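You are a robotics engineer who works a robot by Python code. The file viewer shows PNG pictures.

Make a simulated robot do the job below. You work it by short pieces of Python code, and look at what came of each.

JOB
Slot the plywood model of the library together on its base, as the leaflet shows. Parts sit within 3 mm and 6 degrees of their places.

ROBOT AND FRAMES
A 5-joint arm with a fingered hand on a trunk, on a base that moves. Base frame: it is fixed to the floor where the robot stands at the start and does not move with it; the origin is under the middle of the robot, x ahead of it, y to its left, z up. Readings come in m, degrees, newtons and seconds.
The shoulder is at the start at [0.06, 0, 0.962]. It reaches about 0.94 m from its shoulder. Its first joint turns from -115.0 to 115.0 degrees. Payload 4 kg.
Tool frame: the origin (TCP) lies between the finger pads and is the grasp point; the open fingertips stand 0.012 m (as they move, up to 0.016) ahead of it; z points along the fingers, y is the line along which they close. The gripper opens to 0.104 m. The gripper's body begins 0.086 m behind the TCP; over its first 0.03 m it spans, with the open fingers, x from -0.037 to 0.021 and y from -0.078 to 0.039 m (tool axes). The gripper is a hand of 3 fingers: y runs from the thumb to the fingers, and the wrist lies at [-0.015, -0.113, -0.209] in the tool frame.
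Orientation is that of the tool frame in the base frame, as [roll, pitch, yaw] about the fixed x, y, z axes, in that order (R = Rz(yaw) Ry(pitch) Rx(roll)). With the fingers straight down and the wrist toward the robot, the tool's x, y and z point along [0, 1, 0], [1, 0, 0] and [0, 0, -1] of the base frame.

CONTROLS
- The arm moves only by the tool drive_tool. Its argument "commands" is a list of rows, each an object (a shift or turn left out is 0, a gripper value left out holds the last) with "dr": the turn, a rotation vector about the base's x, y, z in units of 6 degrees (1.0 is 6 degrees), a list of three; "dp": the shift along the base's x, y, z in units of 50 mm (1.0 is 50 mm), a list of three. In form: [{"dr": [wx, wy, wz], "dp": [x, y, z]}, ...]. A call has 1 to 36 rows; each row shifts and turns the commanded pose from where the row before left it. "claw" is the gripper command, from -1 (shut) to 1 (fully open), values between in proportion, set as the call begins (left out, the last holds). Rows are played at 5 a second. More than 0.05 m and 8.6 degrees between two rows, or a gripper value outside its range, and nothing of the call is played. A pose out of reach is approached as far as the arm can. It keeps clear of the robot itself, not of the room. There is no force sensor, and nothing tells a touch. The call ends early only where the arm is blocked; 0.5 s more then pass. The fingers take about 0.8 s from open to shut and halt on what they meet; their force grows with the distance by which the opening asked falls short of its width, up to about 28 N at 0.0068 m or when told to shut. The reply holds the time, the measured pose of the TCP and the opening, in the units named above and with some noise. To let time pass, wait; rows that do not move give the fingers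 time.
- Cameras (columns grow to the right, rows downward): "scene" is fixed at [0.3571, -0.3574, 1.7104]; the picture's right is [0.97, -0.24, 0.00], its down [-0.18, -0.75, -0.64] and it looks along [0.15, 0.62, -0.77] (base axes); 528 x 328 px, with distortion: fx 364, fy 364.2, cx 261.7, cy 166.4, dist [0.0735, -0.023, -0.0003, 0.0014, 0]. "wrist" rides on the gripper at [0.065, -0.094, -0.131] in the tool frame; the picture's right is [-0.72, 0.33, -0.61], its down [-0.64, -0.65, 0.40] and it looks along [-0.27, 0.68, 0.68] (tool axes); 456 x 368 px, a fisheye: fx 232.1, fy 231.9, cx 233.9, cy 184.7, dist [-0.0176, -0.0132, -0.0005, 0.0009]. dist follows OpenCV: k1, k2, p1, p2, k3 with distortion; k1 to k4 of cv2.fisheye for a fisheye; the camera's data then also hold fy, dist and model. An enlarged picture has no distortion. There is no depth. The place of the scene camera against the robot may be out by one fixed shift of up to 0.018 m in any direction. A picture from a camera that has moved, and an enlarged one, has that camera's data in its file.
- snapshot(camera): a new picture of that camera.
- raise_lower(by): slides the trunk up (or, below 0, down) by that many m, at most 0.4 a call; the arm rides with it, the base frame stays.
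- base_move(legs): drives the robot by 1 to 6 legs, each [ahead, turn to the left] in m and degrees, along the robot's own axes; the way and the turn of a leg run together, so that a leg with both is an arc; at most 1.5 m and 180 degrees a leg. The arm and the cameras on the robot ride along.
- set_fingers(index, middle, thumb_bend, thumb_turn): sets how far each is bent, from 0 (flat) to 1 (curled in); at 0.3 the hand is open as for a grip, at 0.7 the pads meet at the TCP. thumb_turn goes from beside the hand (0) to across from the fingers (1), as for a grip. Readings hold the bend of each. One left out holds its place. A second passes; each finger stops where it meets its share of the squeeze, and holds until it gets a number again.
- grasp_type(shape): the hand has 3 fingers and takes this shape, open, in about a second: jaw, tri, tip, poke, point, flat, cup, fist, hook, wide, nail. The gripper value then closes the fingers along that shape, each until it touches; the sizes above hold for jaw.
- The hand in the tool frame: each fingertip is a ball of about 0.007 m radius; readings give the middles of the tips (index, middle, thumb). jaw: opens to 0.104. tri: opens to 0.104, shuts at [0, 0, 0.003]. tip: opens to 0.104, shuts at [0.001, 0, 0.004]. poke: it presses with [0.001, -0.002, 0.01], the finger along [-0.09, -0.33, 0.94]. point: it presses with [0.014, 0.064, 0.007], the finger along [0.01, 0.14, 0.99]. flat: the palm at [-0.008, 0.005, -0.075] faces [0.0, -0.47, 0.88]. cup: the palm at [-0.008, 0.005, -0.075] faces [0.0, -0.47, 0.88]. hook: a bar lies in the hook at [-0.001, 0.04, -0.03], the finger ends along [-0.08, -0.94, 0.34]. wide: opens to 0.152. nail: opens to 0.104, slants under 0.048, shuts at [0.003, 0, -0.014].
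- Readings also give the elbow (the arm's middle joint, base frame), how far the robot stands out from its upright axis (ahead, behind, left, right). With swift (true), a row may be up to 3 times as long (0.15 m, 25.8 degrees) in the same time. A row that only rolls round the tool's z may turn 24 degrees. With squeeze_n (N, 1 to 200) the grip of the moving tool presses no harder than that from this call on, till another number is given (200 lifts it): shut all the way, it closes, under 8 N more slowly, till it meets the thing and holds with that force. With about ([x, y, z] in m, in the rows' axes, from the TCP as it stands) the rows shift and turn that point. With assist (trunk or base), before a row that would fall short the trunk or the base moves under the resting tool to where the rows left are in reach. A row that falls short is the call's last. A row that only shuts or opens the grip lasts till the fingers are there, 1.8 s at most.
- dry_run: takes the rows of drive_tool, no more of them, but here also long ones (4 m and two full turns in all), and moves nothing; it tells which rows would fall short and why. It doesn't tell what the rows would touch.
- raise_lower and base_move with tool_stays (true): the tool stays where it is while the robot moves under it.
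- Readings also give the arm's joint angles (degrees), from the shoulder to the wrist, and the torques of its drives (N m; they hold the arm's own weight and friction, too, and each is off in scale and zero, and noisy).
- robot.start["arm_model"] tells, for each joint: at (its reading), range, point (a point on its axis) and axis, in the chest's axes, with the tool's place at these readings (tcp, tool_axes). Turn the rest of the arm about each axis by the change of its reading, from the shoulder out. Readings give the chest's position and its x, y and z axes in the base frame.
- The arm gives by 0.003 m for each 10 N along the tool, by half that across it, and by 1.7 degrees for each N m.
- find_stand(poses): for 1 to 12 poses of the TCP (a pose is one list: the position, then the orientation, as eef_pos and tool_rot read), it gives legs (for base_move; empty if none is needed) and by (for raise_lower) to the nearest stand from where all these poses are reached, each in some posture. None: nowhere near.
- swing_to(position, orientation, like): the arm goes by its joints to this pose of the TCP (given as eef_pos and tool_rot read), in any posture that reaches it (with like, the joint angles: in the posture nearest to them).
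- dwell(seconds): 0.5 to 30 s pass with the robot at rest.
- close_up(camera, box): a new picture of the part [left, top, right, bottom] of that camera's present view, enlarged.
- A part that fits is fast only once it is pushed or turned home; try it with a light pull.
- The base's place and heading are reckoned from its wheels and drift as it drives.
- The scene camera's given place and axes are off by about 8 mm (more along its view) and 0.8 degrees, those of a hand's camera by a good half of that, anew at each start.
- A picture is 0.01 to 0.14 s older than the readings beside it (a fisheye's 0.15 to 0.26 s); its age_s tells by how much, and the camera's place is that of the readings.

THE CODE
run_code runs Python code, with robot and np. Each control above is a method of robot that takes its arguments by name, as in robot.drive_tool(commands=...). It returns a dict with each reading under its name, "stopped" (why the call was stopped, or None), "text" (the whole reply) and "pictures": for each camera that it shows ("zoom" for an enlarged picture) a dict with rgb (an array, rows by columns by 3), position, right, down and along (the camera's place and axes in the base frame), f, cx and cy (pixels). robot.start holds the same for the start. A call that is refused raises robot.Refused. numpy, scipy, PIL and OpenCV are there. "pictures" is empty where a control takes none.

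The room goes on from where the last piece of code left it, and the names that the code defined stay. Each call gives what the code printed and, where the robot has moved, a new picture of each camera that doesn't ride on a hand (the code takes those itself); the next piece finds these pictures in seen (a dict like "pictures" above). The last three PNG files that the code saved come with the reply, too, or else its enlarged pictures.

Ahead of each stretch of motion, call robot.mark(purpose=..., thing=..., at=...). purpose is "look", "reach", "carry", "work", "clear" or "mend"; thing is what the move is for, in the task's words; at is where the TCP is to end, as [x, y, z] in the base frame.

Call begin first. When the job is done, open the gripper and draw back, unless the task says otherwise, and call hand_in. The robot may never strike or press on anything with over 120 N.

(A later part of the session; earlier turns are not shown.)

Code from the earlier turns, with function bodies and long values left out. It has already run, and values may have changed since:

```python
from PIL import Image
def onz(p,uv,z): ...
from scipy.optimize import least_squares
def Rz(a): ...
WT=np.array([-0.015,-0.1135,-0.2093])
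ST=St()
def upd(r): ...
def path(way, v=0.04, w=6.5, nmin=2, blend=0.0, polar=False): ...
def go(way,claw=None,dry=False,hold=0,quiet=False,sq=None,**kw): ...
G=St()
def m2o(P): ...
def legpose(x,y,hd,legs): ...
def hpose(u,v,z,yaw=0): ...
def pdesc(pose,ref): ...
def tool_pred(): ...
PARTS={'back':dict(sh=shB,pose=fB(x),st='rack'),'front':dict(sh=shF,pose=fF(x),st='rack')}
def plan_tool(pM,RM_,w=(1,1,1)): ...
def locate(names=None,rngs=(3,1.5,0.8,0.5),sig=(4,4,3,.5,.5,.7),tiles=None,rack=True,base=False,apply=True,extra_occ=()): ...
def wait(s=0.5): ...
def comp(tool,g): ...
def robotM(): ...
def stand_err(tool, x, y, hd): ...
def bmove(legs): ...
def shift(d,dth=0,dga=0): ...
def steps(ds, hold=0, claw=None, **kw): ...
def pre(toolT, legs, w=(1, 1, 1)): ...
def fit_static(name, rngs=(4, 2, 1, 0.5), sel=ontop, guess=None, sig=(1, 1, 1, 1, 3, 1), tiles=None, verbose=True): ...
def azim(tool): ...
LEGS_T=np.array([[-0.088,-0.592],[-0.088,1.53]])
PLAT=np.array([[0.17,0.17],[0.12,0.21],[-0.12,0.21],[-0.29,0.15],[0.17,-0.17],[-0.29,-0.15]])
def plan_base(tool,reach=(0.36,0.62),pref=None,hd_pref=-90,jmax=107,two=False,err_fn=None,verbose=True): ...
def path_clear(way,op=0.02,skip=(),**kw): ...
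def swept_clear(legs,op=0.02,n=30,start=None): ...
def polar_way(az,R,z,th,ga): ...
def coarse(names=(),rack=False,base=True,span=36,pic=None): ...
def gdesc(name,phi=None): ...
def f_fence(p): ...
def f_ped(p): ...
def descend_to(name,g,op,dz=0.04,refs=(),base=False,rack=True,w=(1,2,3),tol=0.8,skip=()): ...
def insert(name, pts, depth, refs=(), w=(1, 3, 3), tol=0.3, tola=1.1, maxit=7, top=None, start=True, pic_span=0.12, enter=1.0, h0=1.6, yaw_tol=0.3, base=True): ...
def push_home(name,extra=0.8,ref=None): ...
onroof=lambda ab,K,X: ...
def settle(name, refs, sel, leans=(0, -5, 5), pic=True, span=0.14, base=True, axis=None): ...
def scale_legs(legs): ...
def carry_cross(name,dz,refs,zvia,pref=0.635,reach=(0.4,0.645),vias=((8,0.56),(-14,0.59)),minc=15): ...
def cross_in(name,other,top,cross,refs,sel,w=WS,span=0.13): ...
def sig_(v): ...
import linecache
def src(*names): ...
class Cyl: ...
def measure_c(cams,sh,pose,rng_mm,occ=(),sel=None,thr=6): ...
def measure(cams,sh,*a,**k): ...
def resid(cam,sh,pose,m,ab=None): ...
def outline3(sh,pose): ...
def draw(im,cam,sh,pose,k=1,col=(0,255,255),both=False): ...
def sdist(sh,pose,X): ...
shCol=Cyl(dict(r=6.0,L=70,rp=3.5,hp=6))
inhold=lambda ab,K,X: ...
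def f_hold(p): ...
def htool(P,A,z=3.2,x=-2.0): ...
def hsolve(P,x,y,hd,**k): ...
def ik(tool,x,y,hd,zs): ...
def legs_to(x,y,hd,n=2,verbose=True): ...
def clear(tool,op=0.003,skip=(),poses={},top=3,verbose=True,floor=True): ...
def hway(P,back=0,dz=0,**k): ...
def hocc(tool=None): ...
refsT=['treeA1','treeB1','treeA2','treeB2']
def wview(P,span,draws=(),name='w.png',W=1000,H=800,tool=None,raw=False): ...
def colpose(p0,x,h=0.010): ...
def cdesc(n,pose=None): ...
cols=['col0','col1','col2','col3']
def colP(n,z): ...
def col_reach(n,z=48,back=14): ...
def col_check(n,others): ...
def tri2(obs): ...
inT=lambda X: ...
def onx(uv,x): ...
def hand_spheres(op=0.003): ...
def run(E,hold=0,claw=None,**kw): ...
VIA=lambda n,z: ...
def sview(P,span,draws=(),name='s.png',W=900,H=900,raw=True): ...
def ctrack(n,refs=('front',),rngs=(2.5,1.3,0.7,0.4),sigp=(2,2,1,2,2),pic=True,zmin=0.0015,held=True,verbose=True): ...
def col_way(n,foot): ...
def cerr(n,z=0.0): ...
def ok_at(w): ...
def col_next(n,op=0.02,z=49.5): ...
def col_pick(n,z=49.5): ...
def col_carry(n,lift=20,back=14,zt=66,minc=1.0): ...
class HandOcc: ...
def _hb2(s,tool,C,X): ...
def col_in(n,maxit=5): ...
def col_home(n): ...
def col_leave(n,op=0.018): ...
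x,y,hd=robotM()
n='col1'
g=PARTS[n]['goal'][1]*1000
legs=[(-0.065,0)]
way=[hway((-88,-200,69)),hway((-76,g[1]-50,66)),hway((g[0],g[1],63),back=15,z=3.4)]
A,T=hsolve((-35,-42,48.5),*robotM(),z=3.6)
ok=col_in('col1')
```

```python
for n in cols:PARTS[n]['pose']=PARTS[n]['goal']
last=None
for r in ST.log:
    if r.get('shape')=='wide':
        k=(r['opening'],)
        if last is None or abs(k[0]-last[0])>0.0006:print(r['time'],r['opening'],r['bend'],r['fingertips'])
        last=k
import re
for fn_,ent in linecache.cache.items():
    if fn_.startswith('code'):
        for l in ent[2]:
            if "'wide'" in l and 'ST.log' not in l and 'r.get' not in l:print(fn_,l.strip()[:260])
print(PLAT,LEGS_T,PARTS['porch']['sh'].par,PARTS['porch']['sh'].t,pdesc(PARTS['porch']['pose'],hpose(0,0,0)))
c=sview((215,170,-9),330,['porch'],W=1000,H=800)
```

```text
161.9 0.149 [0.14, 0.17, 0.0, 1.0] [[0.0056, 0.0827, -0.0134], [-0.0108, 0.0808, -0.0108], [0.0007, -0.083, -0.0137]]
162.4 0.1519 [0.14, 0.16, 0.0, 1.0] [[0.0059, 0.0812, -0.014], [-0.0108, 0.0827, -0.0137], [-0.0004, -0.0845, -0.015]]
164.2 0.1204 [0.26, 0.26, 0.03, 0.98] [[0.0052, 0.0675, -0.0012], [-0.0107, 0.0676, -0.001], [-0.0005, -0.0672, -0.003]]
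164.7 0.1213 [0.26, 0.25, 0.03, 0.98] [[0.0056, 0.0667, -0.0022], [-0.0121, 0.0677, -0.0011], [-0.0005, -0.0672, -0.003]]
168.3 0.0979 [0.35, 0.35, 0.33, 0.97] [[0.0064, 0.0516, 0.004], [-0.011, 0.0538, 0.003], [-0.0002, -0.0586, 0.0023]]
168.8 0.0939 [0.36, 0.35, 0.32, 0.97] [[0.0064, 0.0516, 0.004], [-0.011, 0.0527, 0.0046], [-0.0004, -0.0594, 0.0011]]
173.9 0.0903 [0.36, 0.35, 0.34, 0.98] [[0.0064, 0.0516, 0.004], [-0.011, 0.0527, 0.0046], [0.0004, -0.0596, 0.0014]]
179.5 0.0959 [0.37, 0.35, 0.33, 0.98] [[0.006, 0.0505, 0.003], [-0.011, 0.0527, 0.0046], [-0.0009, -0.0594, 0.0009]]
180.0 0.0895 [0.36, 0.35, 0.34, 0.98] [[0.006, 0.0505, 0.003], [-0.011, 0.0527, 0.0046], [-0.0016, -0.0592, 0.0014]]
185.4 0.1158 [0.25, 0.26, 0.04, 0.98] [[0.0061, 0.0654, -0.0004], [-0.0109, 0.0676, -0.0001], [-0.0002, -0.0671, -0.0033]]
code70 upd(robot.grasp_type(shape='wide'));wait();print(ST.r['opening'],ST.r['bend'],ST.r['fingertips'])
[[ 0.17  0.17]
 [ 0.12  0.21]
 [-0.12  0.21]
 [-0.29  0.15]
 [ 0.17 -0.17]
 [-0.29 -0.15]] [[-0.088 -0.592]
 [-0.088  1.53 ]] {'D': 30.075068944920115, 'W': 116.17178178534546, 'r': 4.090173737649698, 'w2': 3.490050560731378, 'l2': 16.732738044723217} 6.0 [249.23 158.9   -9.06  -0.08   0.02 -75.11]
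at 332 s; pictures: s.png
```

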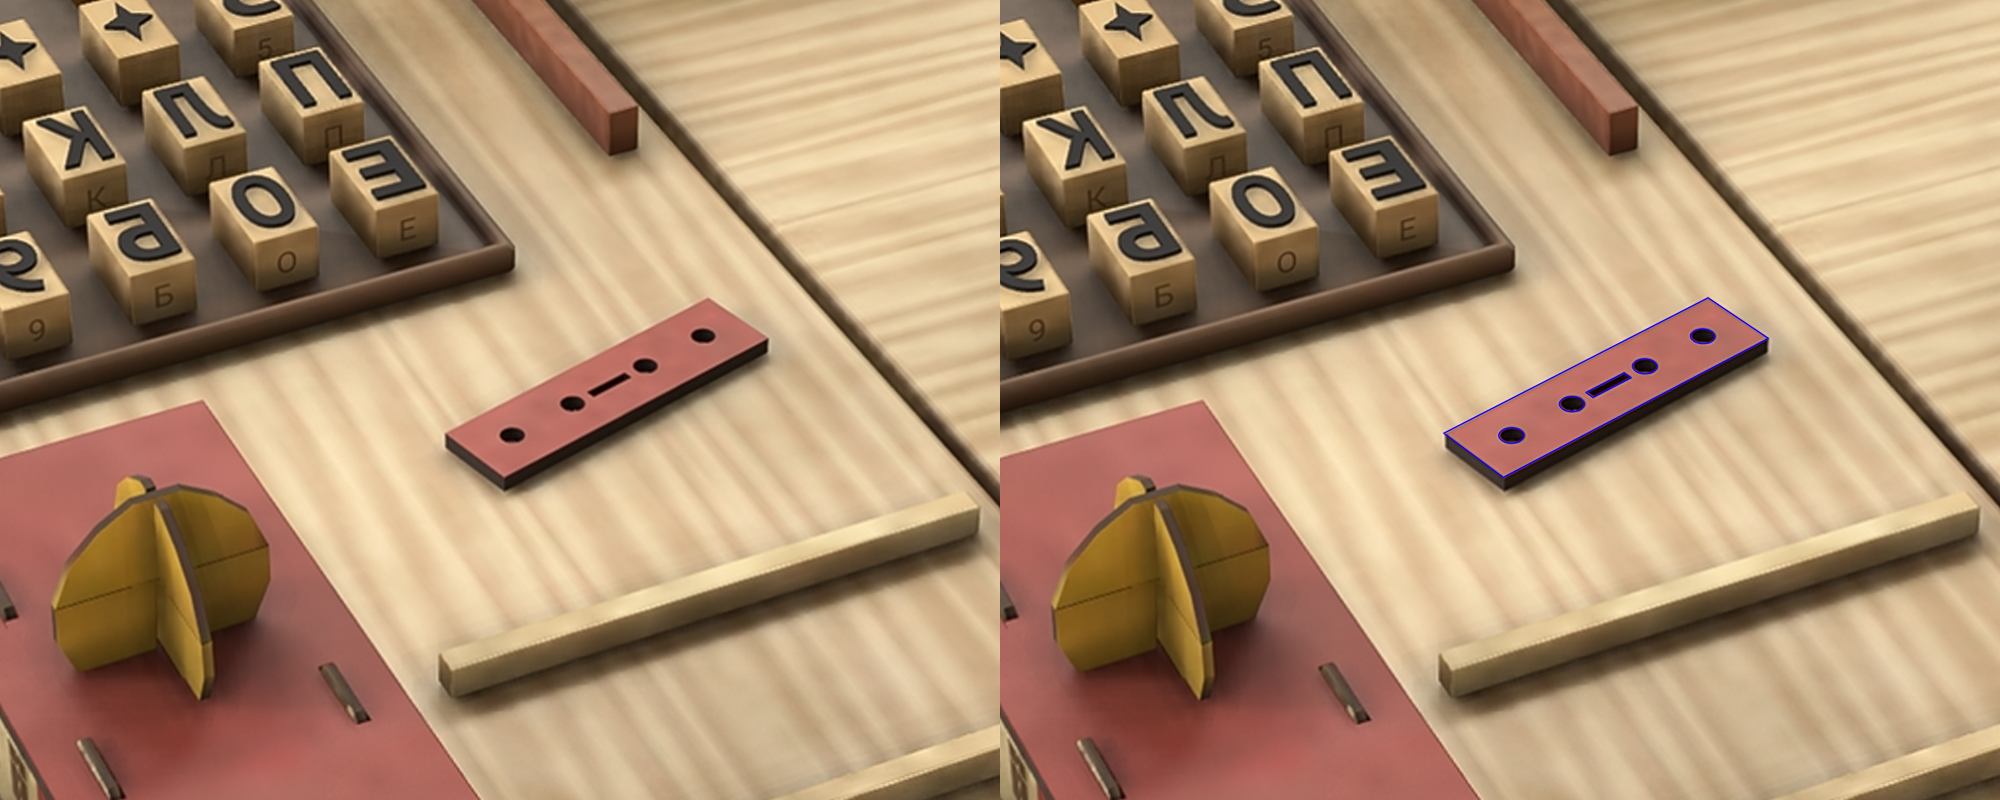

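```python
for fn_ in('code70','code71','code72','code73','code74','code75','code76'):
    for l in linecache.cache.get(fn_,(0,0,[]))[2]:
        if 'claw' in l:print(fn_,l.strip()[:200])
if '_hs0' not in globals():_hs0=hand_spheres
def hand_spheres(op=0.003):
    if op<0.06:return _hs0(op)
    y=op*500+7;zf=np.interp(y,[52,59,67.3,82.5],[4,3,-1.3,-13.5]);zt=np.interp(y,[52,60,67.2,83.5],[3,1.5,-3,-14.3]);k=y-67
    ch={'index':[(5.8,y,zf,7.2),(7,y-2-.15*k,zf-16,7.5),(8.5,y-12-.45*k,zf-39+.3*k,8.2),(10,28,-78,10)],
        'middle':[(-11,y,zf,7.2),(-12,y+4-.2*k,zf-19,7.6),(-14,y-5-.45*k,zf-44+.3*k,8.4),(-20,32,-78,10)],
        'thumb':[(-0.3,-y,zt,7.7),(0,-y+8+.25*k,zt-20,8.4),(1,-42-.3*k,-50,10),(2,-39-.2*k,-59,14),(5,-32,-92,19)],
        'palmA':[(9,26,-84,13),(6,-12,-106,16),(0,-45,-125,22)],'palmB':[(-24,28,-84,13),(-22,-12,-106,16),(-20,-45,-125,22)],
        'wrist':[(-15,-62,-141,37),(-15,-85,-172,40),(-15,-113,-209,43)],'cam':[(68,-102,-139,20),(30,-85,-150,15)]}
    out=[];nm=[]
    for k,c in ch.items():
        c=np.array(c,float)
        for i,(a,b) in enumerate(zip(c[:-1],c[1:])):
            n=int(np.linalg.norm(b[:3]-a[:3])/3)+2;out.append(a+(b-a)*np.linspace(0,1,n)[:,None]);nm+=['%s%d'%(k,i)]*n
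    return np.vstack(out),nm
TI=np.array([5.8,63.7,0.8]);TT=np.array([-0.3,-63.7,-1.0])
def porch_tool(pose,phi,h=3.6,off=0.0):
    # part y is the long axis (thumb -> index); the hand leans so that its wrist goes toward -x
    p=(TI-TT)/np.linalg.norm(TI-TT);z=np.array([0,0,1.]);z=z-p*(z@p);z/=np.linalg.norm(z);Bt=np.c_[np.cross(p,z),p,z]
    zp=np.array([np.sin(np.radians(phi)),0,-np.cos(np.radians(phi))]);yp=np.array([0,1.,0]);R=pose[0]@np.c_[np.cross(yp,zp),yp,zp]@Bt.T
    return (R,pose[1]+pose[0]@np.array([off,0,h])/1000-R@(TI+TT)/2000)
P=PARTS['porch'];P['goal']=hpose(-35,0,64.2);P['ref']=(0,0,0)
for phi in(24,28,32,36):
    Tp=porch_tool(P['pose'],phi);Tg=porch_tool(P['goal'],phi);print('phi',phi,'pick',np.round(azim(Tp),1),'place',np.round(azim(Tg),1))
    clear(Tp,0.124,skip=['porch']);clear(Tg,0.114,skip=['porch']);clear(Tg,0.124,skip=['porch'])
    w=Tg[1]+Tg[0]@WT;az=np.radians(azim(Tg)[0]);print('   place shoulders',[(R_,(w[:2]-R_*np.array([np.cos(az),np.sin(az)])).round(3).tolist()) for R_ in(0.5,0.56,0.62)])
    w=Tp[1]+Tp[0]@WT;az=np.radians(azim(Tp)[0]);print('   pick shoulders',[(R_,(w[:2]-R_*np.array([np.cos(az),np.sin(az)])).round(3).tolist()) for R_ in(0.56,0.62)])
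```

```text
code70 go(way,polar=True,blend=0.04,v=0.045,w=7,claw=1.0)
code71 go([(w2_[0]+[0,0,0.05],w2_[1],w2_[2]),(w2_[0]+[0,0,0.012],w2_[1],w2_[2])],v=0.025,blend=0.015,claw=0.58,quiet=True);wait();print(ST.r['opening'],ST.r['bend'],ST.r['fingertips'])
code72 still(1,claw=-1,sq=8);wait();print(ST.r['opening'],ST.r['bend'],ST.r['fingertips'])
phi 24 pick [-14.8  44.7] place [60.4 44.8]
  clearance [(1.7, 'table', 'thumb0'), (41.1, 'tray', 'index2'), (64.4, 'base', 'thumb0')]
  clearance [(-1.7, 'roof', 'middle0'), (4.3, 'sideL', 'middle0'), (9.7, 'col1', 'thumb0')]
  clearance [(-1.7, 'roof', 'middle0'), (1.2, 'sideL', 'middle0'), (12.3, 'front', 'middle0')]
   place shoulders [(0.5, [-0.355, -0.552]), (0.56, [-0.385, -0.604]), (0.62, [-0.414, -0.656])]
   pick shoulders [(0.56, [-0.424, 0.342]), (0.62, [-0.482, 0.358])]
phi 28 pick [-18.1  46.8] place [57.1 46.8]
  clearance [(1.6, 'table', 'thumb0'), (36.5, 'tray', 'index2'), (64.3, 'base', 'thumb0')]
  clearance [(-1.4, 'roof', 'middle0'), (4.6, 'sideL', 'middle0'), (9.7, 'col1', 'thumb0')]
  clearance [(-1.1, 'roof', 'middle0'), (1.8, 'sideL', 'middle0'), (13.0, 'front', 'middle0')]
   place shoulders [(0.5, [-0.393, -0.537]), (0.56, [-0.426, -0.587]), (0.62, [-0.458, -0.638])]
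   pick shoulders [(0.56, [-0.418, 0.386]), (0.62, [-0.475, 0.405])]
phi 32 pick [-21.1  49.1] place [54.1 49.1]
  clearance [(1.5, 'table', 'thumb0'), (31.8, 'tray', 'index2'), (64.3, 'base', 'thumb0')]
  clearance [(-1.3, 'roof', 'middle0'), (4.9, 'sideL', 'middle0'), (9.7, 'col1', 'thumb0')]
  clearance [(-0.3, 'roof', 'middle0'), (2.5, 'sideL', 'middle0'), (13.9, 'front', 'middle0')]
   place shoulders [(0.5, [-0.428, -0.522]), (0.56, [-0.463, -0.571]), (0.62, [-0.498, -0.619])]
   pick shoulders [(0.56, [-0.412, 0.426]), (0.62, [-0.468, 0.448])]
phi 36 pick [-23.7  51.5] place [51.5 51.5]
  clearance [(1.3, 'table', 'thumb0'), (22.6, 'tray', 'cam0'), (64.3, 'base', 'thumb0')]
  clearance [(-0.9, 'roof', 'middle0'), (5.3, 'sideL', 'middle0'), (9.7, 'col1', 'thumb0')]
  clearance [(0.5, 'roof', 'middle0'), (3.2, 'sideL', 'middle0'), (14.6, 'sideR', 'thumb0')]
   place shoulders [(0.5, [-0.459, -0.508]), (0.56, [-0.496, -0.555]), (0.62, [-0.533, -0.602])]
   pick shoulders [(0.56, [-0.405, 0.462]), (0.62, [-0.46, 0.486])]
at 332 s; pictures: none, as the robot has not moved
```

```python
def hand_spheres(op=0.003):
    if op<0.06:return _hs0(op)
    y=op*500+7;zf=np.interp(y,[52,59,67.3,82.5],[4,3,-1.3,-13.5]);zt=np.interp(y,[52,60,67.2,83.5],[3,1.5,-3,-14.3]);k=y-67
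    ch={'index':[(5.8,y,zf,7.2),(7,y-2-.15*k,zf-16,7.5),(8.5,y-12-.45*k,zf-39+.3*k,8.2),(10,28,-78,10)],
        'middle':[(-11,-18,-52,7.2),(-12,-14,-30,7.6),(-14,12,-24,9),(-20,32,-78,10)],
        'thumb':[(-0.3,-y,zt,7.7),(0,-y+8+.25*k,zt-20,8.4),(1,-42-.3*k,-50,10),(2,-39-.2*k,-59,14),(5,-32,-92,19)],
        'palmA':[(9,26,-84,13),(6,-12,-106,16),(0,-45,-125,22)],'palmB':[(-24,28,-84,13),(-22,-12,-106,16),(-20,-45,-125,22)],
        'wrist':[(-15,-62,-141,37),(-15,-85,-172,40),(-15,-113,-209,43)],'cam':[(68,-102,-139,20),(30,-85,-150,15)]}
    out=[];nm=[]
    for k,c in ch.items():
        c=np.array(c,float)
        for i,(a,b) in enumerate(zip(c[:-1],c[1:])):
            n=int(np.linalg.norm(b[:3]-a[:3])/3)+2;out.append(a+(b-a)*np.linspace(0,1,n)[:,None]);nm+=['%s%d'%(k,i)]*n
    return np.vstack(out),nm
PHI=30;Tp=porch_tool(P['pose'],PHI);Tg=porch_tool(P['goal'],PHI);clear(Tg,0.114,skip=['porch']);clear(Tg,0.124,skip=['porch'])
legs=plan_base(Tp,reach=(0.5,0.625),pref=0.61,hd_pref=-97,jmax=99,two=True)
wp_=pre(Tp,legs);print('pick th,ga',wp_[1:])
T=tool_pred();b=lambda d:shift(-T[0][:,2]*d)
way=[b(24),shift([-42,-22,45]),polar_way(-12,0.52,0.175,122,35)]
print(path_clear(way,0.0165,skip=['col1'],blend=0.02),path_clear(way[:1],0.0165),swept_clear(legs,0.124,start=way[-1]));go(way,dry=True,blend=0.02)
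```

```text
clearance [(9.7, 'col1', 'thumb0'), (10.4, 'col0', 'index0'), (11.8, 'roof', 'middle1')]
  clearance [(11.8, 'roof', 'middle1'), (14.3, 'sideR', 'thumb0'), (15.3, 'col1', 'thumb0')]
legs [[0.0, -23.229], [-0.472, -2.33]] cost 1.23 from [ -0.611   0.047 -84.766] to [  -0.456    0.493 -110.325] err,reach,J1 [  0.184   0.625 -90.181] margins leg/table/back [0.47, 0.083, 0.049]
pick th,ga (np.float64(131.66656570103797), np.float64(-43.08656315447739))
   arm path hand clearance (4.3, [-42.0, -45.0, 50.0]) part None largest u -42
   arm path hand clearance (1.1, [-41.0, -44.0, 50.0]) part None largest u -41
   drive hand clearance (88.2, [-79.0, 76.0, 175.0]) part None largest u -64
4.3 1.1 88.2
14 rows; every row is in reach
fingertips at the last pose, as now bent (base frame): [[0.41, 0.306, 1.05], [0.402, 0.293, 1.043], [0.384, 0.32, 1.041]]
at 332 s; pictures: scene
```

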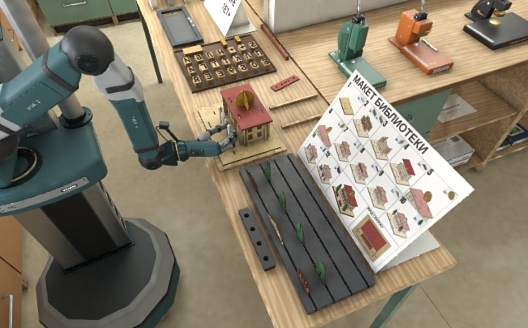

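```python
way=[b(26),shift([-44,-20,45]),polar_way(-3,0.53,0.170,125,25)]
if min(path_clear(way,0.0165,skip=['col1'],blend=0.02),swept_clear(legs,0.124,start=way[-1]))<2:raise RuntimeError('too close')
p0=ST.p.copy();E1=np.array([np.r_[b(d)[0],ST.th,ST.ga] for d in(3,8,15)]);ST.p=E1[-1,:3];E2=path(way,v=0.03,w=7.5,blend=0.02);ST.p=p0
run(np.vstack([E1,E2]))
robot.mark(purpose='reach',thing='porch plate',at=[float(a) for a in m2o(Tp[1])])
bmove(scale_legs(legs))
upd(robot.set_fingers(index=0.2,middle=0.95,thumb_bend=0.0,thumb_turn=1.0));print(ST.r['opening'],ST.r['bend'],ST.r['fingertips'],ST.r['shape'])
wp=robot.snapshot(camera='wrist')['pictures']['wrist'];Image.fromarray(wp['rgb']).resize((912,736),Image.LANCZOS).save('w.png')
c=sview(tool_pred()[1]*1000+[0,0,30],220,raw=False)
```

```text
arm path hand clearance (4.2, [-42.0, -45.0, 50.0]) part None largest u -42
   drive hand clearance (58.1, [-56.0, 55.0, 170.0]) part None largest u -11
t 336.1 p [0.4086 0.3928 1.0415] dp(mm) [ 2.61  3.09 -4.49] dR [-0.02  0.11  0.26] open 0.0184 J [-79.0, 4.4, 127.3, -6.7, 25.0] tq [-0.33, -11.86, -7.81, -0.96, -0.09] chest [-0.1343, 0.431, 1.0712]
base planned [  -0.458     0.4858 -110.3252] reckoned [  -0.4615    0.4799 -110.0317]
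t 340.9 p [0.4505 0.6085 1.0426] dp(mm) [ 2.51  0.84 -3.39] dR [ 0.04 -0.02  0.3 ] open 0.0184 J [-79.0, 4.4, 127.3, -6.6, 25.1] tq [-0.03, -12.32, -7.64, -0.86, -0.1] chest [-0.023, 0.8756, 1.0717]
0.0614 [0.51, 0.73, 0.35, 0.96] [[0.0048, 0.0307, 0.0061], [-0.0097, 0.0026, -0.0036], [0.0046, -0.0462, 0.0035]] fingers
at 342 s; pictures: scene, w.png, s.png
```

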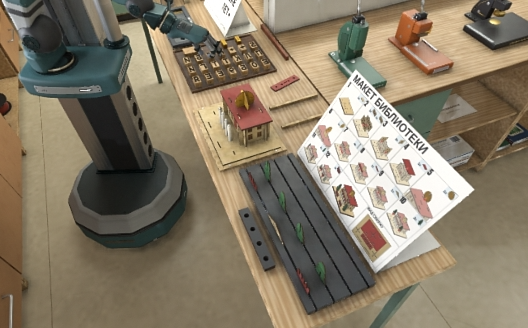

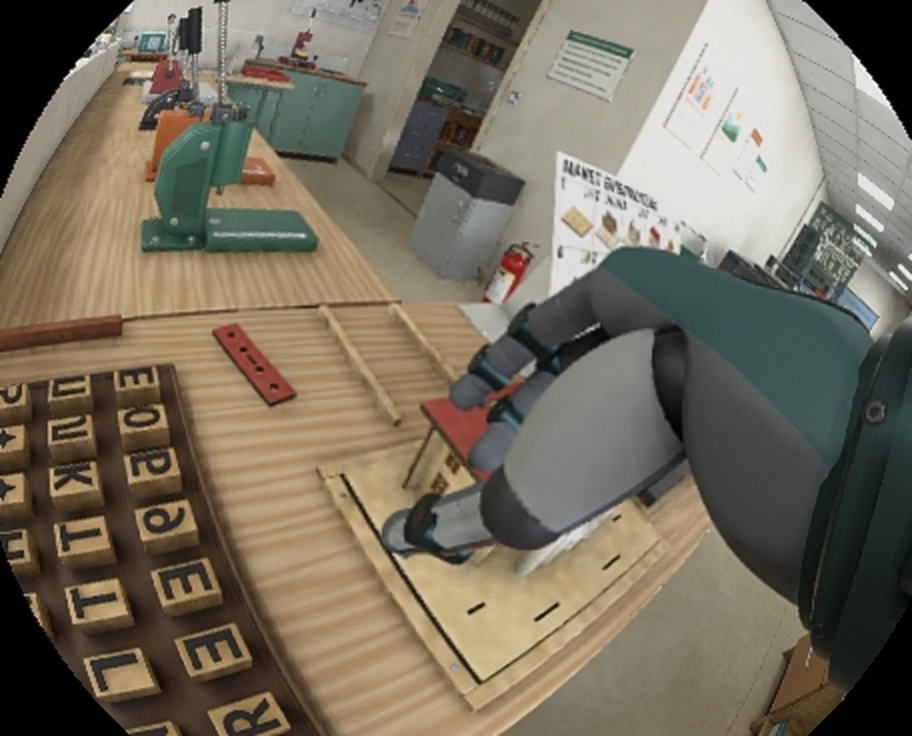

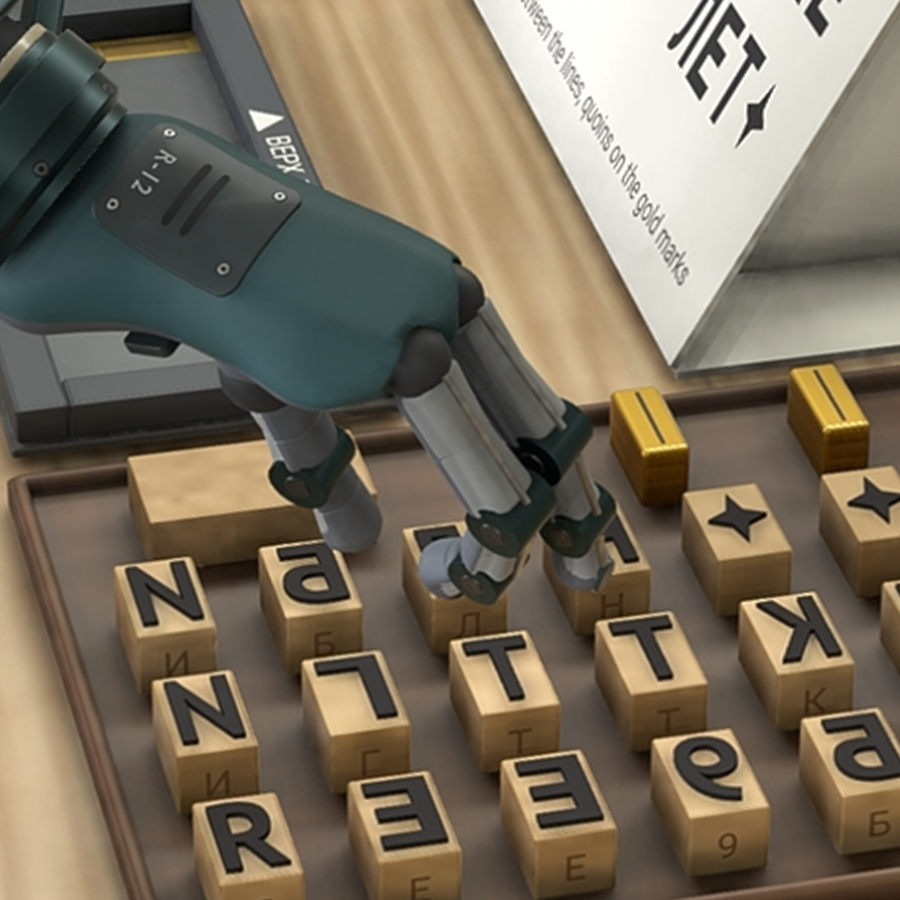

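```python
tool=coarse(['roof'],span=30)
tool=locate(['roof','porch'],rngs=(4,2.5,1.5,0.8),rack=False,base=True,extra_occ=hocc())
print(robotM(),stand_err(Tp,*robotM()))
w2_,e=plan_tool(Tp[1],Tp[0],(1,3,1));print(e,w2_[1:])
way=[(w2_[0]+Rz(G.a)@[-0.06,0.02,0.12],w2_[1],w2_[2]+10),(w2_[0]+[0,0,0.055],w2_[1],w2_[2])]
if path_clear(way,0.13,blend=0.03)>20:
    go(way,v=0.035,w=7.5,blend=0.03);wait();print(ST.r['opening'],ST.r['bend'],ST.r['fingertips'],ST.r['shape'])
    cw=wview(P['pose'][1]*1000+[0,0,25],230,draws=['porch']);c=sview(tool_pred()[1]*1000+[0,0,10],240,['porch'],raw=False)
```

```text
coarse shift [3.  1.5 0. ] peak 3627 next 2109
roof:84/0.07 base:490/0.17
tool moved vs prediction [ 1.14  1.73 -0.13 -0.45 -0.34 -0.8 ] sd [0.16 0.09 0.12 0.04 0.05 0.01] 
 tool in M [-11.19 175.71 169.87] rot [ 12.87 -22.44 -49.09]
roof:77/0.46 porch:422/0.10 base:471/0.13
tool moved vs prediction [-0.31  0.14 -0.61 -0.18 -0.16 -0.07] sd [0.08 0.09 0.08 0.03 0.02 0.01] 
 tool in M [-11.5  175.85 169.26] rot [ 12.76 -22.68 -49.1 ]
(np.float64(-0.45303676157405043), np.float64(0.489889831390571), np.float64(-110.90265233033514)) (np.float64(0.5328360810265167), np.float64(0.6249367250182132), np.float64(-90.78030988086084))
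[-0.2158  0.0087 -0.2376] (np.float64(132.06504215855574), np.float64(-42.54051610393345))
   arm path hand clearance (53.9, [250.0, 157.0, 51.0]) part None largest u 250
t 345.3 p [0.7113 0.6157 0.924 ] dp(mm) [ 1.46  0.89 -3.55] dR [0.13 0.34 0.17] open 0.1324 J [-91.1, 54.2, 63.2, 15.1, -42.5] tq [-0.13, -24.96, -8.24, -0.75, -0.05] chest [-0.0228, 0.8755, 1.0717]
0.1343 [0.19, 0.86, 0.09, 0.95] [[0.0073, 0.074, -0.0059], [-0.0103, -0.0182, -0.028], [0.0031, -0.0744, -0.0052]] fingers
at 346 s; pictures: scene, w.png, s.png
```

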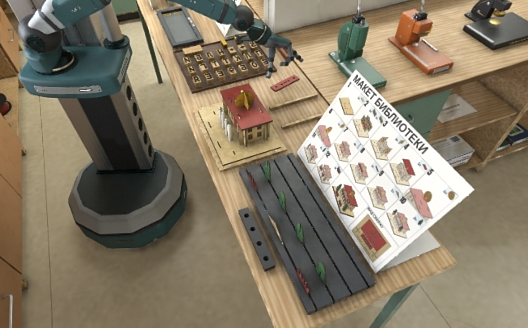

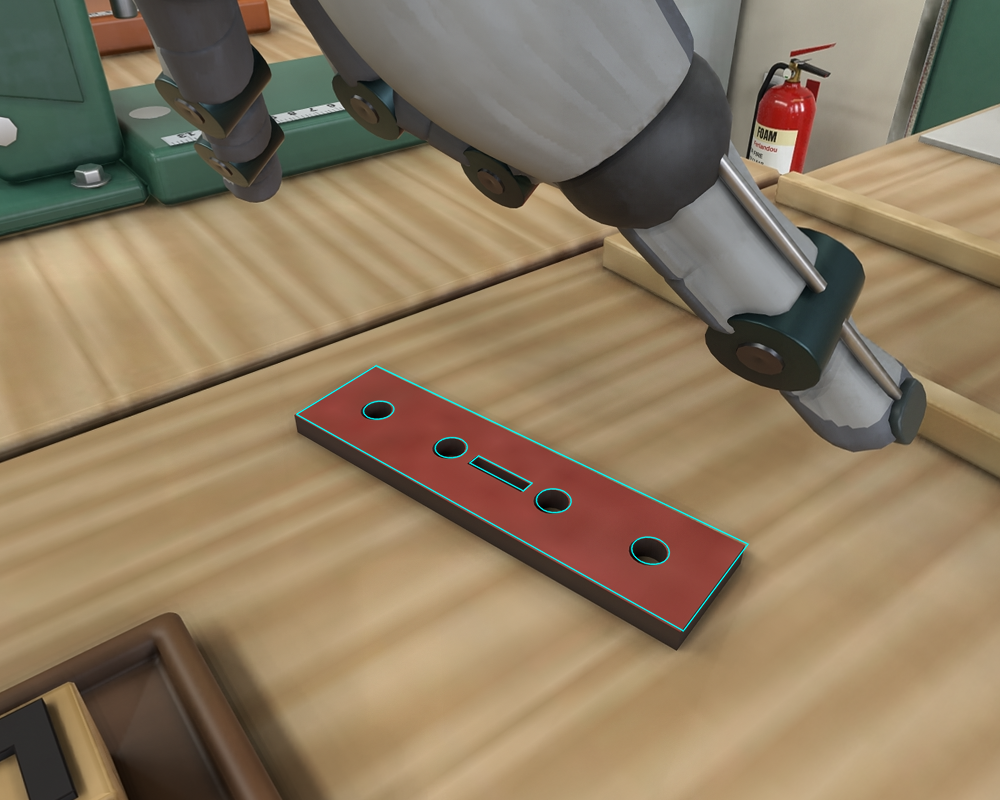

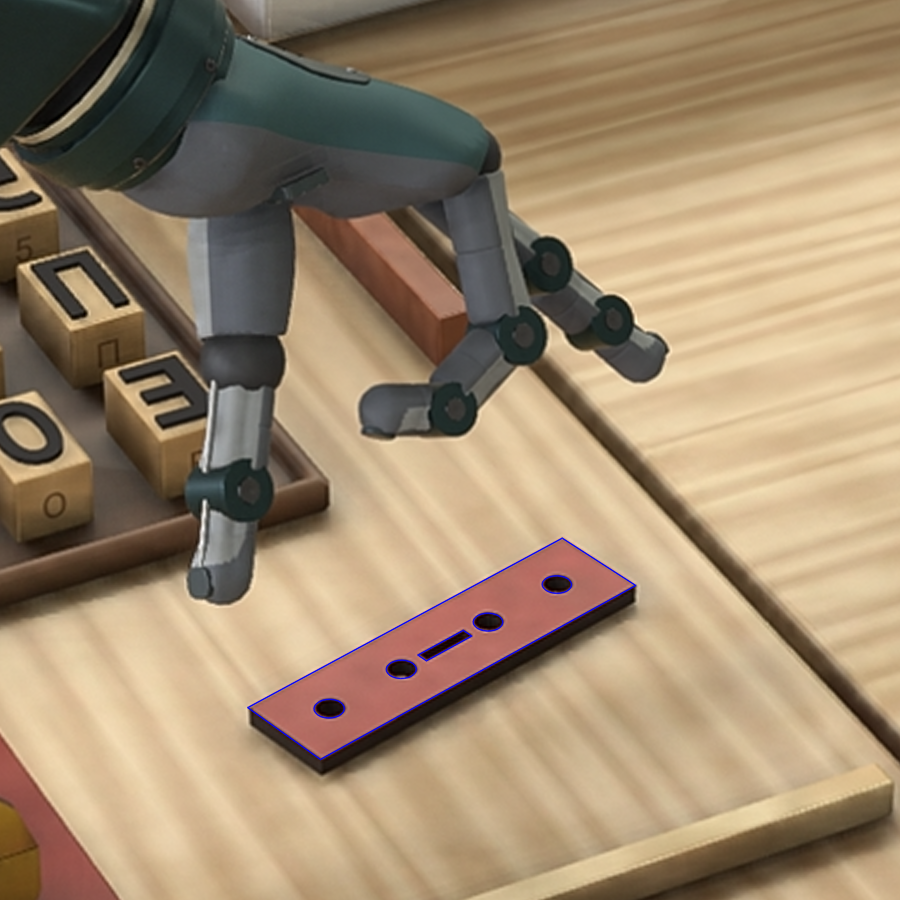

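```python
tool=locate(['porch'],rngs=(3,1.5,0.8,0.5),sig=(4,4,3,.3,.3,.5),rack=False,base=False)
upd(robot.set_fingers(index=0.24,thumb_bend=0.17));print(ST.r['opening'],ST.r['bend'],ST.r['fingertips'])
TI=np.array([6.3,63.7,0.6]);TT=np.array([1.5,-63.7,0.0]);Tp=porch_tool(P['pose'],PHI,h=4.0)
w2_,e=plan_tool(Tp[1],Tp[0],(1,3,1));print(e,w2_[1:])
go([(w2_[0]+[0,0,0.008],w2_[1],w2_[2])],v=0.016);wait();print(ST.r['opening'],ST.r['bend'],ST.r['fingertips'])
tool=locate(['porch'],rngs=(3,1.5,0.8,0.5),sig=(3,3,3,.3,.3,.5),rack=False,base=False,extra_occ=hocc())
def tips_in(pose,tool=None):
    tool=tool or tool_pred();F=np.mean([r['fingertips'] for r in ST.log[-1:]],0);return ((tool[1]+F@tool[0].T-pose[1])@pose[0]*1000).round(1)
print(tips_in(P['pose']))
cw=wview(P['pose'][1]*1000+[0,0,10],190,draws=['porch']);c=sview(P['pose'][1]*1000+[0,0,15],200,['porch'],raw=False)
```

```text
porch:422/0.22
tool moved vs prediction [-0.17 -0.59  0.19  0.1   0.15 -0.04] sd [0.04 0.08 0.12 0.07 0.09 0.07] 
 tool in M [249.56 155.94  51.01] rot [-29.73  -5.09  11.87]
0.1209 [0.26, 0.87, 0.21, 0.96] [[0.0069, 0.0653, 0.0003], [-0.0094, -0.0191, -0.0303], [0.001, -0.0695, -0.003]]
[-0.1219  0.0049 -0.1322] (np.float64(132.54286081704825), np.float64(-43.071786239155415))
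t 348.6 p [0.7132 0.6164 0.8785] dp(mm) [ 2.99  1.73 -3.18] dR [-0.09 -0.01  0.29] open 0.12 J [-91.1, 58.0, 63.8, 10.6, -43.1] tq [-0.23, -25.35, -7.84, -0.66, -0.1] chest [-0.0229, 0.8755, 1.0717]
0.12 [0.27, 0.9, 0.21, 0.96] [[0.0069, 0.0653, 0.0003], [-0.0102, -0.017, -0.0392], [0.001, -0.0695, -0.003]]
porch:0/0.00
tool moved vs prediction [0. 0. 0. 0. 0. 0.] sd [3.  3.  3.  0.3 0.3 0.5] 
 tool in M [249.92 155.75   5.15] rot [-29.85  -4.6   12.41]
[[ -0.5  65.4  11.9]
 [ -8.2 -17.7  52.8]
 [ -1.4 -69.6  14.7]]
at 349 s; pictures: scene, w.png, s.png
```

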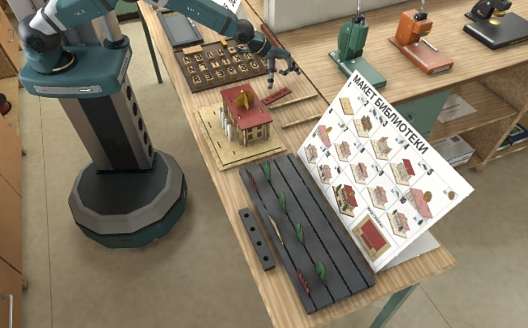

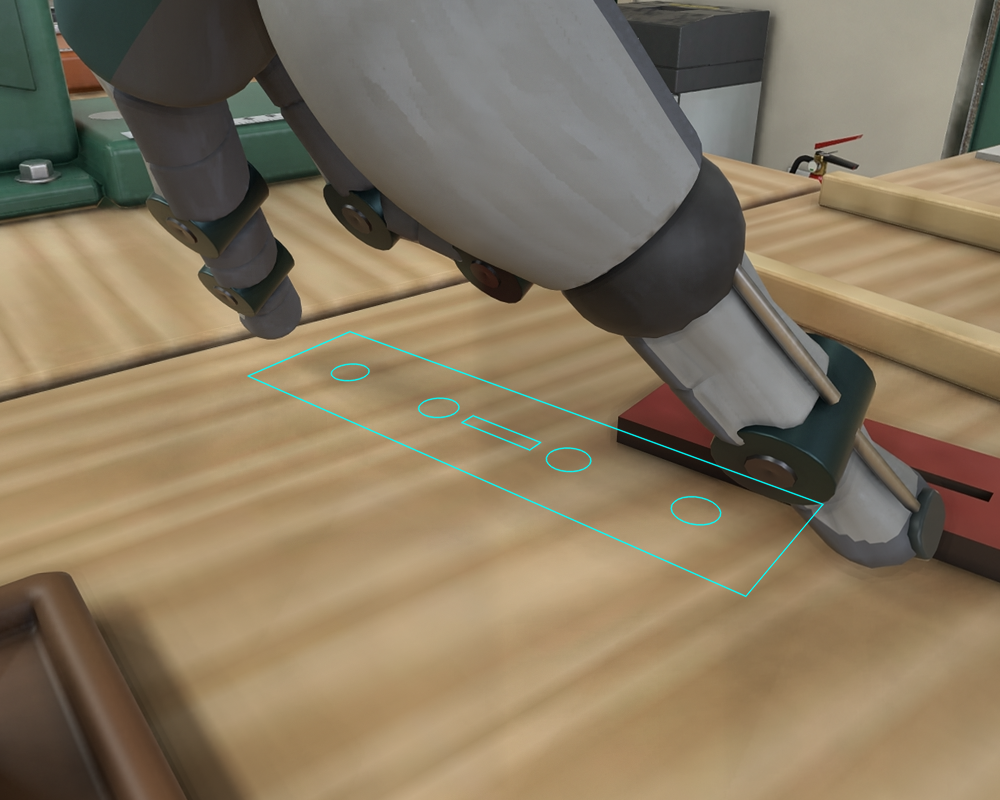

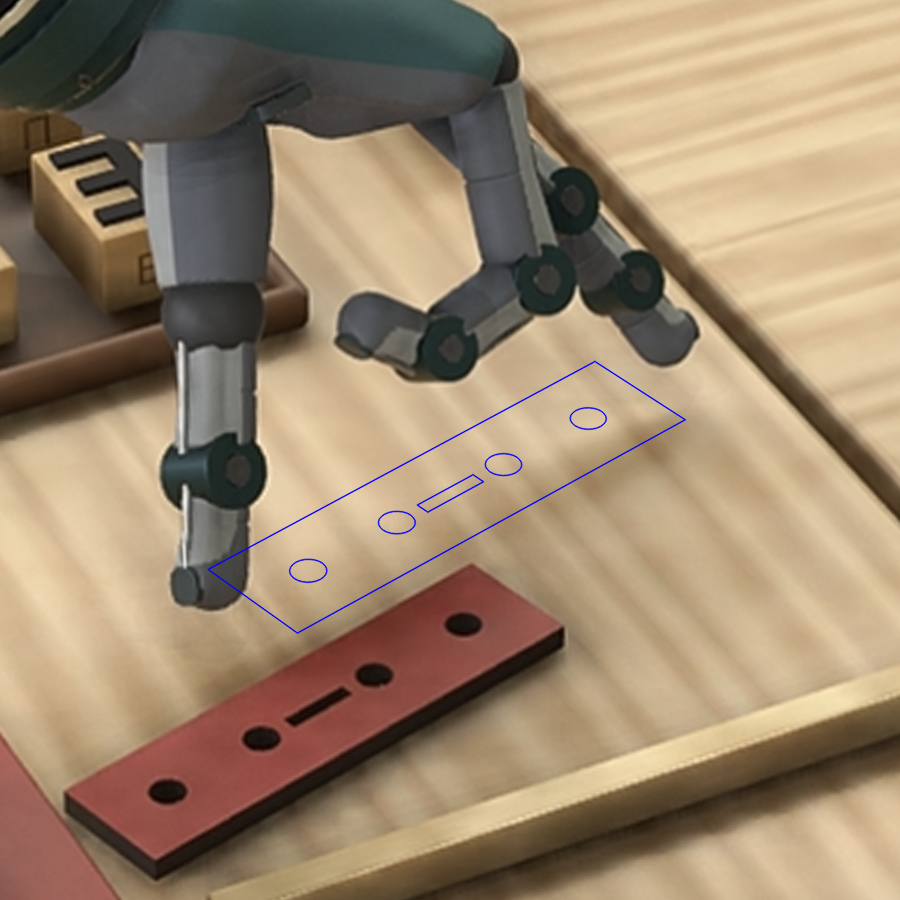

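```python
cs_=c
pts=np.array([np.ravel(onz(cs_,p,-0.006)) for p in[(168,791),(262,738),(374,674),(464,623)]]);ctr=pts.mean(0);d=pts[-1]-pts[0];print(pts*1000,np.degrees(np.arctan2(d[1],d[0])))
old=P['pose'];P['pose']=hpose(ctr[0]*1000,ctr[1]*1000,-9.06,np.degrees(np.arctan2(d[1],d[0]))-90)
fit_static('porch',rngs=(2,1,0.5),sel=None,sig=(1,1,0.05,0.05,0.05,1));print(pdesc(P['pose'],hpose(0,0,0)),pdesc(P['pose'],old))
c=sview((120,60,20),520,[n for n in PARTS if PARTS[n]['st']!='rack'],W=1000,H=900)
print([ (r['time'],r['joint torques'][1],r['eef_pos']) for r in ST.log[-6:]])
```

```text
[[149.6226  93.8948  -6.    ]
 [174.7452 100.6401  -6.    ]
 [205.5194 109.128   -6.    ]
 [230.7713 115.9786  -6.    ]] 15.223785312157036
porch:420/0.08
porch moved [-0.35 -0.32 -0.   -0.01  0.02 -0.02] sd [0.08 0.08 0.05 0.05 0.05 0.1 ]
[189.81 104.59  -9.06  -0.02   0.01 -74.8 ] [-59.41 -54.32  -0.     0.04  -0.04   0.31]
[(342.2, -12.13, [0.4504, 0.6084, 1.0426]), (345.3, -24.96, [0.7113, 0.6157, 0.924]), (345.8, -25.0, [0.7123, 0.616, 0.9241]), (347.1, -24.62, [0.7123, 0.616, 0.9242]), (348.6, -25.35, [0.7132, 0.6164, 0.8785]), (349.1, -24.95, [0.7132, 0.6164, 0.8786])]
at 349 s; pictures: s.png
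```

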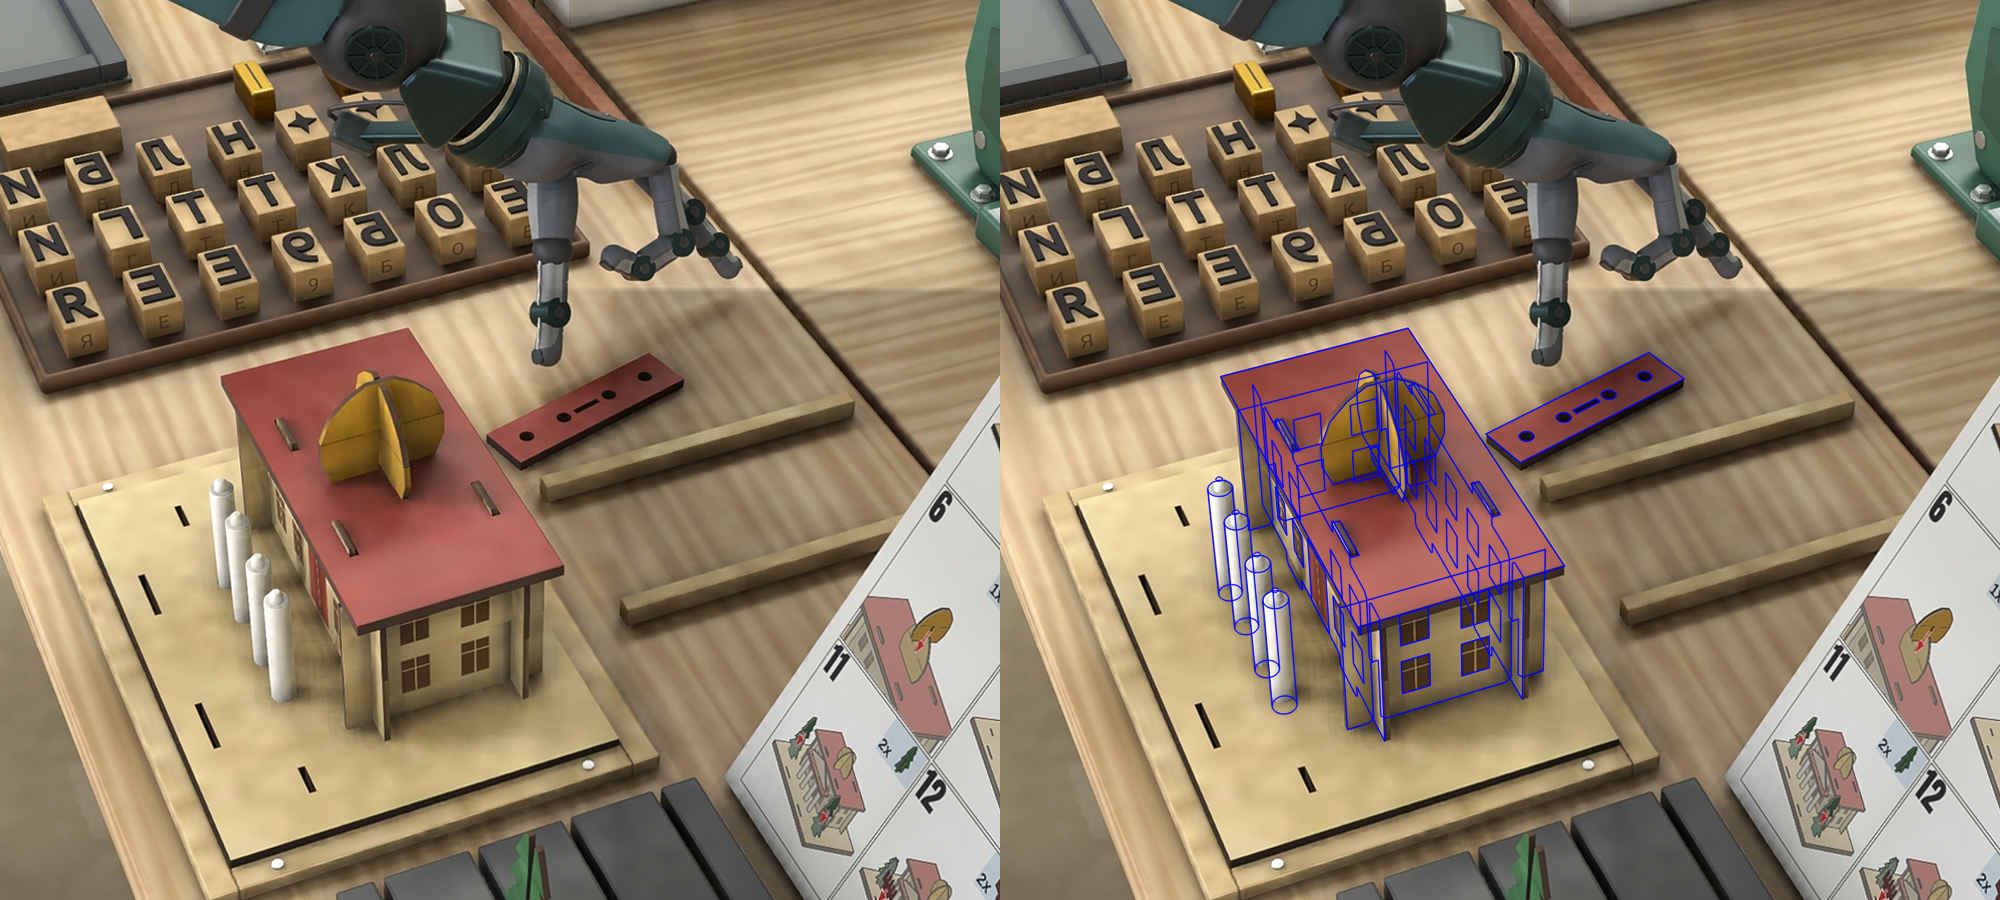

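```python
TI=np.array([6.6,62.5,1.3]);TT=np.array([1.0,-66.7,-1.3])
def ptool(pose,phi,yaw,h=4.0): return porch_tool((pose[0]@Rz(yaw),pose[1]),phi,h=h)
YAW=-4.5;PHI=least_squares(lambda f:stand_err(ptool(P['pose'],f[0],YAW),*robotM())[0],[33.]).x[0];Tp=ptool(P['pose'],PHI,YAW);Tg=ptool(P['goal'],PHI,YAW)
print(PHI,azim(Tp),azim(Tg),stand_err(Tp,*robotM()));clear(Tp,0.121,skip=['porch'],top=4);clear(Tg,0.121,skip=['porch'])
w2_,e=plan_tool(Tp[1],Tp[0],(1,3,1));print(e,w2_[1:])
robot.mark(purpose='reach',thing='porch plate',at=[float(a) for a in w2_[0]])
way=[shift([-15,-14,9],0,-1),(w2_[0]+[0,0,0.018],w2_[1],w2_[2]),(w2_[0]+[0,0,0.010],w2_[1],w2_[2])]
if path_clear(way,0.121,blend=0.01)<3:raise RuntimeError('too close')
go(way,v=0.02,blend=0.01);wait()
fit_static('porch',rngs=(2,1,0.5),sel=None,sig=(1,1,0.05,0.05,0.05,1))
tool=locate(['porch'],rngs=(4,2,1,0.5),sig=(3,3,3,.3,.3,.5),rack=False,base=False);print(ST.r['fingertips']);print(tips_in(P['pose']))
cw=wview(P['pose'][1]*1000+[0,0,10],190,draws=['porch']);c=sview(P['pose'][1]*1000+[0,0,15],200,['porch'],raw=False)
```

```text
32.90641740208547 (np.float64(-25.348581889861407), np.float64(49.7419925591545)) (np.float64(49.45809064541484), np.float64(49.75467163944952)) (np.float64(1.0328449207008816e-10), np.float64(0.587314479324657), np.float64(-85.5835200406674))
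  clearance [(1.5, 'table', 'thumb0'), (7.7, 'base', 'thumb0'), (34.4, 'tray', 'cam0'), (35.1, 'sideL', 'thumb0')]
  clearance [(9.2, 'sideL', 'index0'), (9.6, 'roof', 'index0'), (12.5, 'col1', 'thumb0')]
[-0.001   0.0001 -0.0013] (np.float64(130.11994454133563), np.float64(-45.27516963930849))
   arm path hand clearance (7.4, [192.0, 102.0, 7.0]) part None largest u 247
t 350.7 p [0.6621 0.557  0.8802] dp(mm) [ 3.7   1.9  -3.42] dR [0.15 0.27 0.13] open 0.1199 J [-85.8, 51.9, 76.4, 2.2, -45.4] tq [0.08, -23.32, -7.98, -0.66, -0.08] chest [-0.0229, 0.8756, 1.0717]
porch:402/0.08
porch moved [ 0.04 -0.1  -0.   -0.01  0.02  0.03] sd [0.09 0.08 0.05 0.05 0.05 0.1 ]
porch:401/0.19
tool moved vs prediction [ 0.94 -0.76  0.87 -0.2   0.08  0.33] sd [0.1  0.11 0.09 0.06 0.08 0.11] 
 tool in M [193.26 101.     7.95] rot [-32.77  -4.88   8.68]
[[0.0069, 0.0653, 0.0003], [-0.0103, -0.0133, -0.0473], [0.001, -0.0695, -0.003]]
[[  5.1  68.   15.5]
 [-14.3 -10.9  61.7]
 [ -5.  -66.6  16.3]]
at 351 s; pictures: scene, w.png, s.png
```

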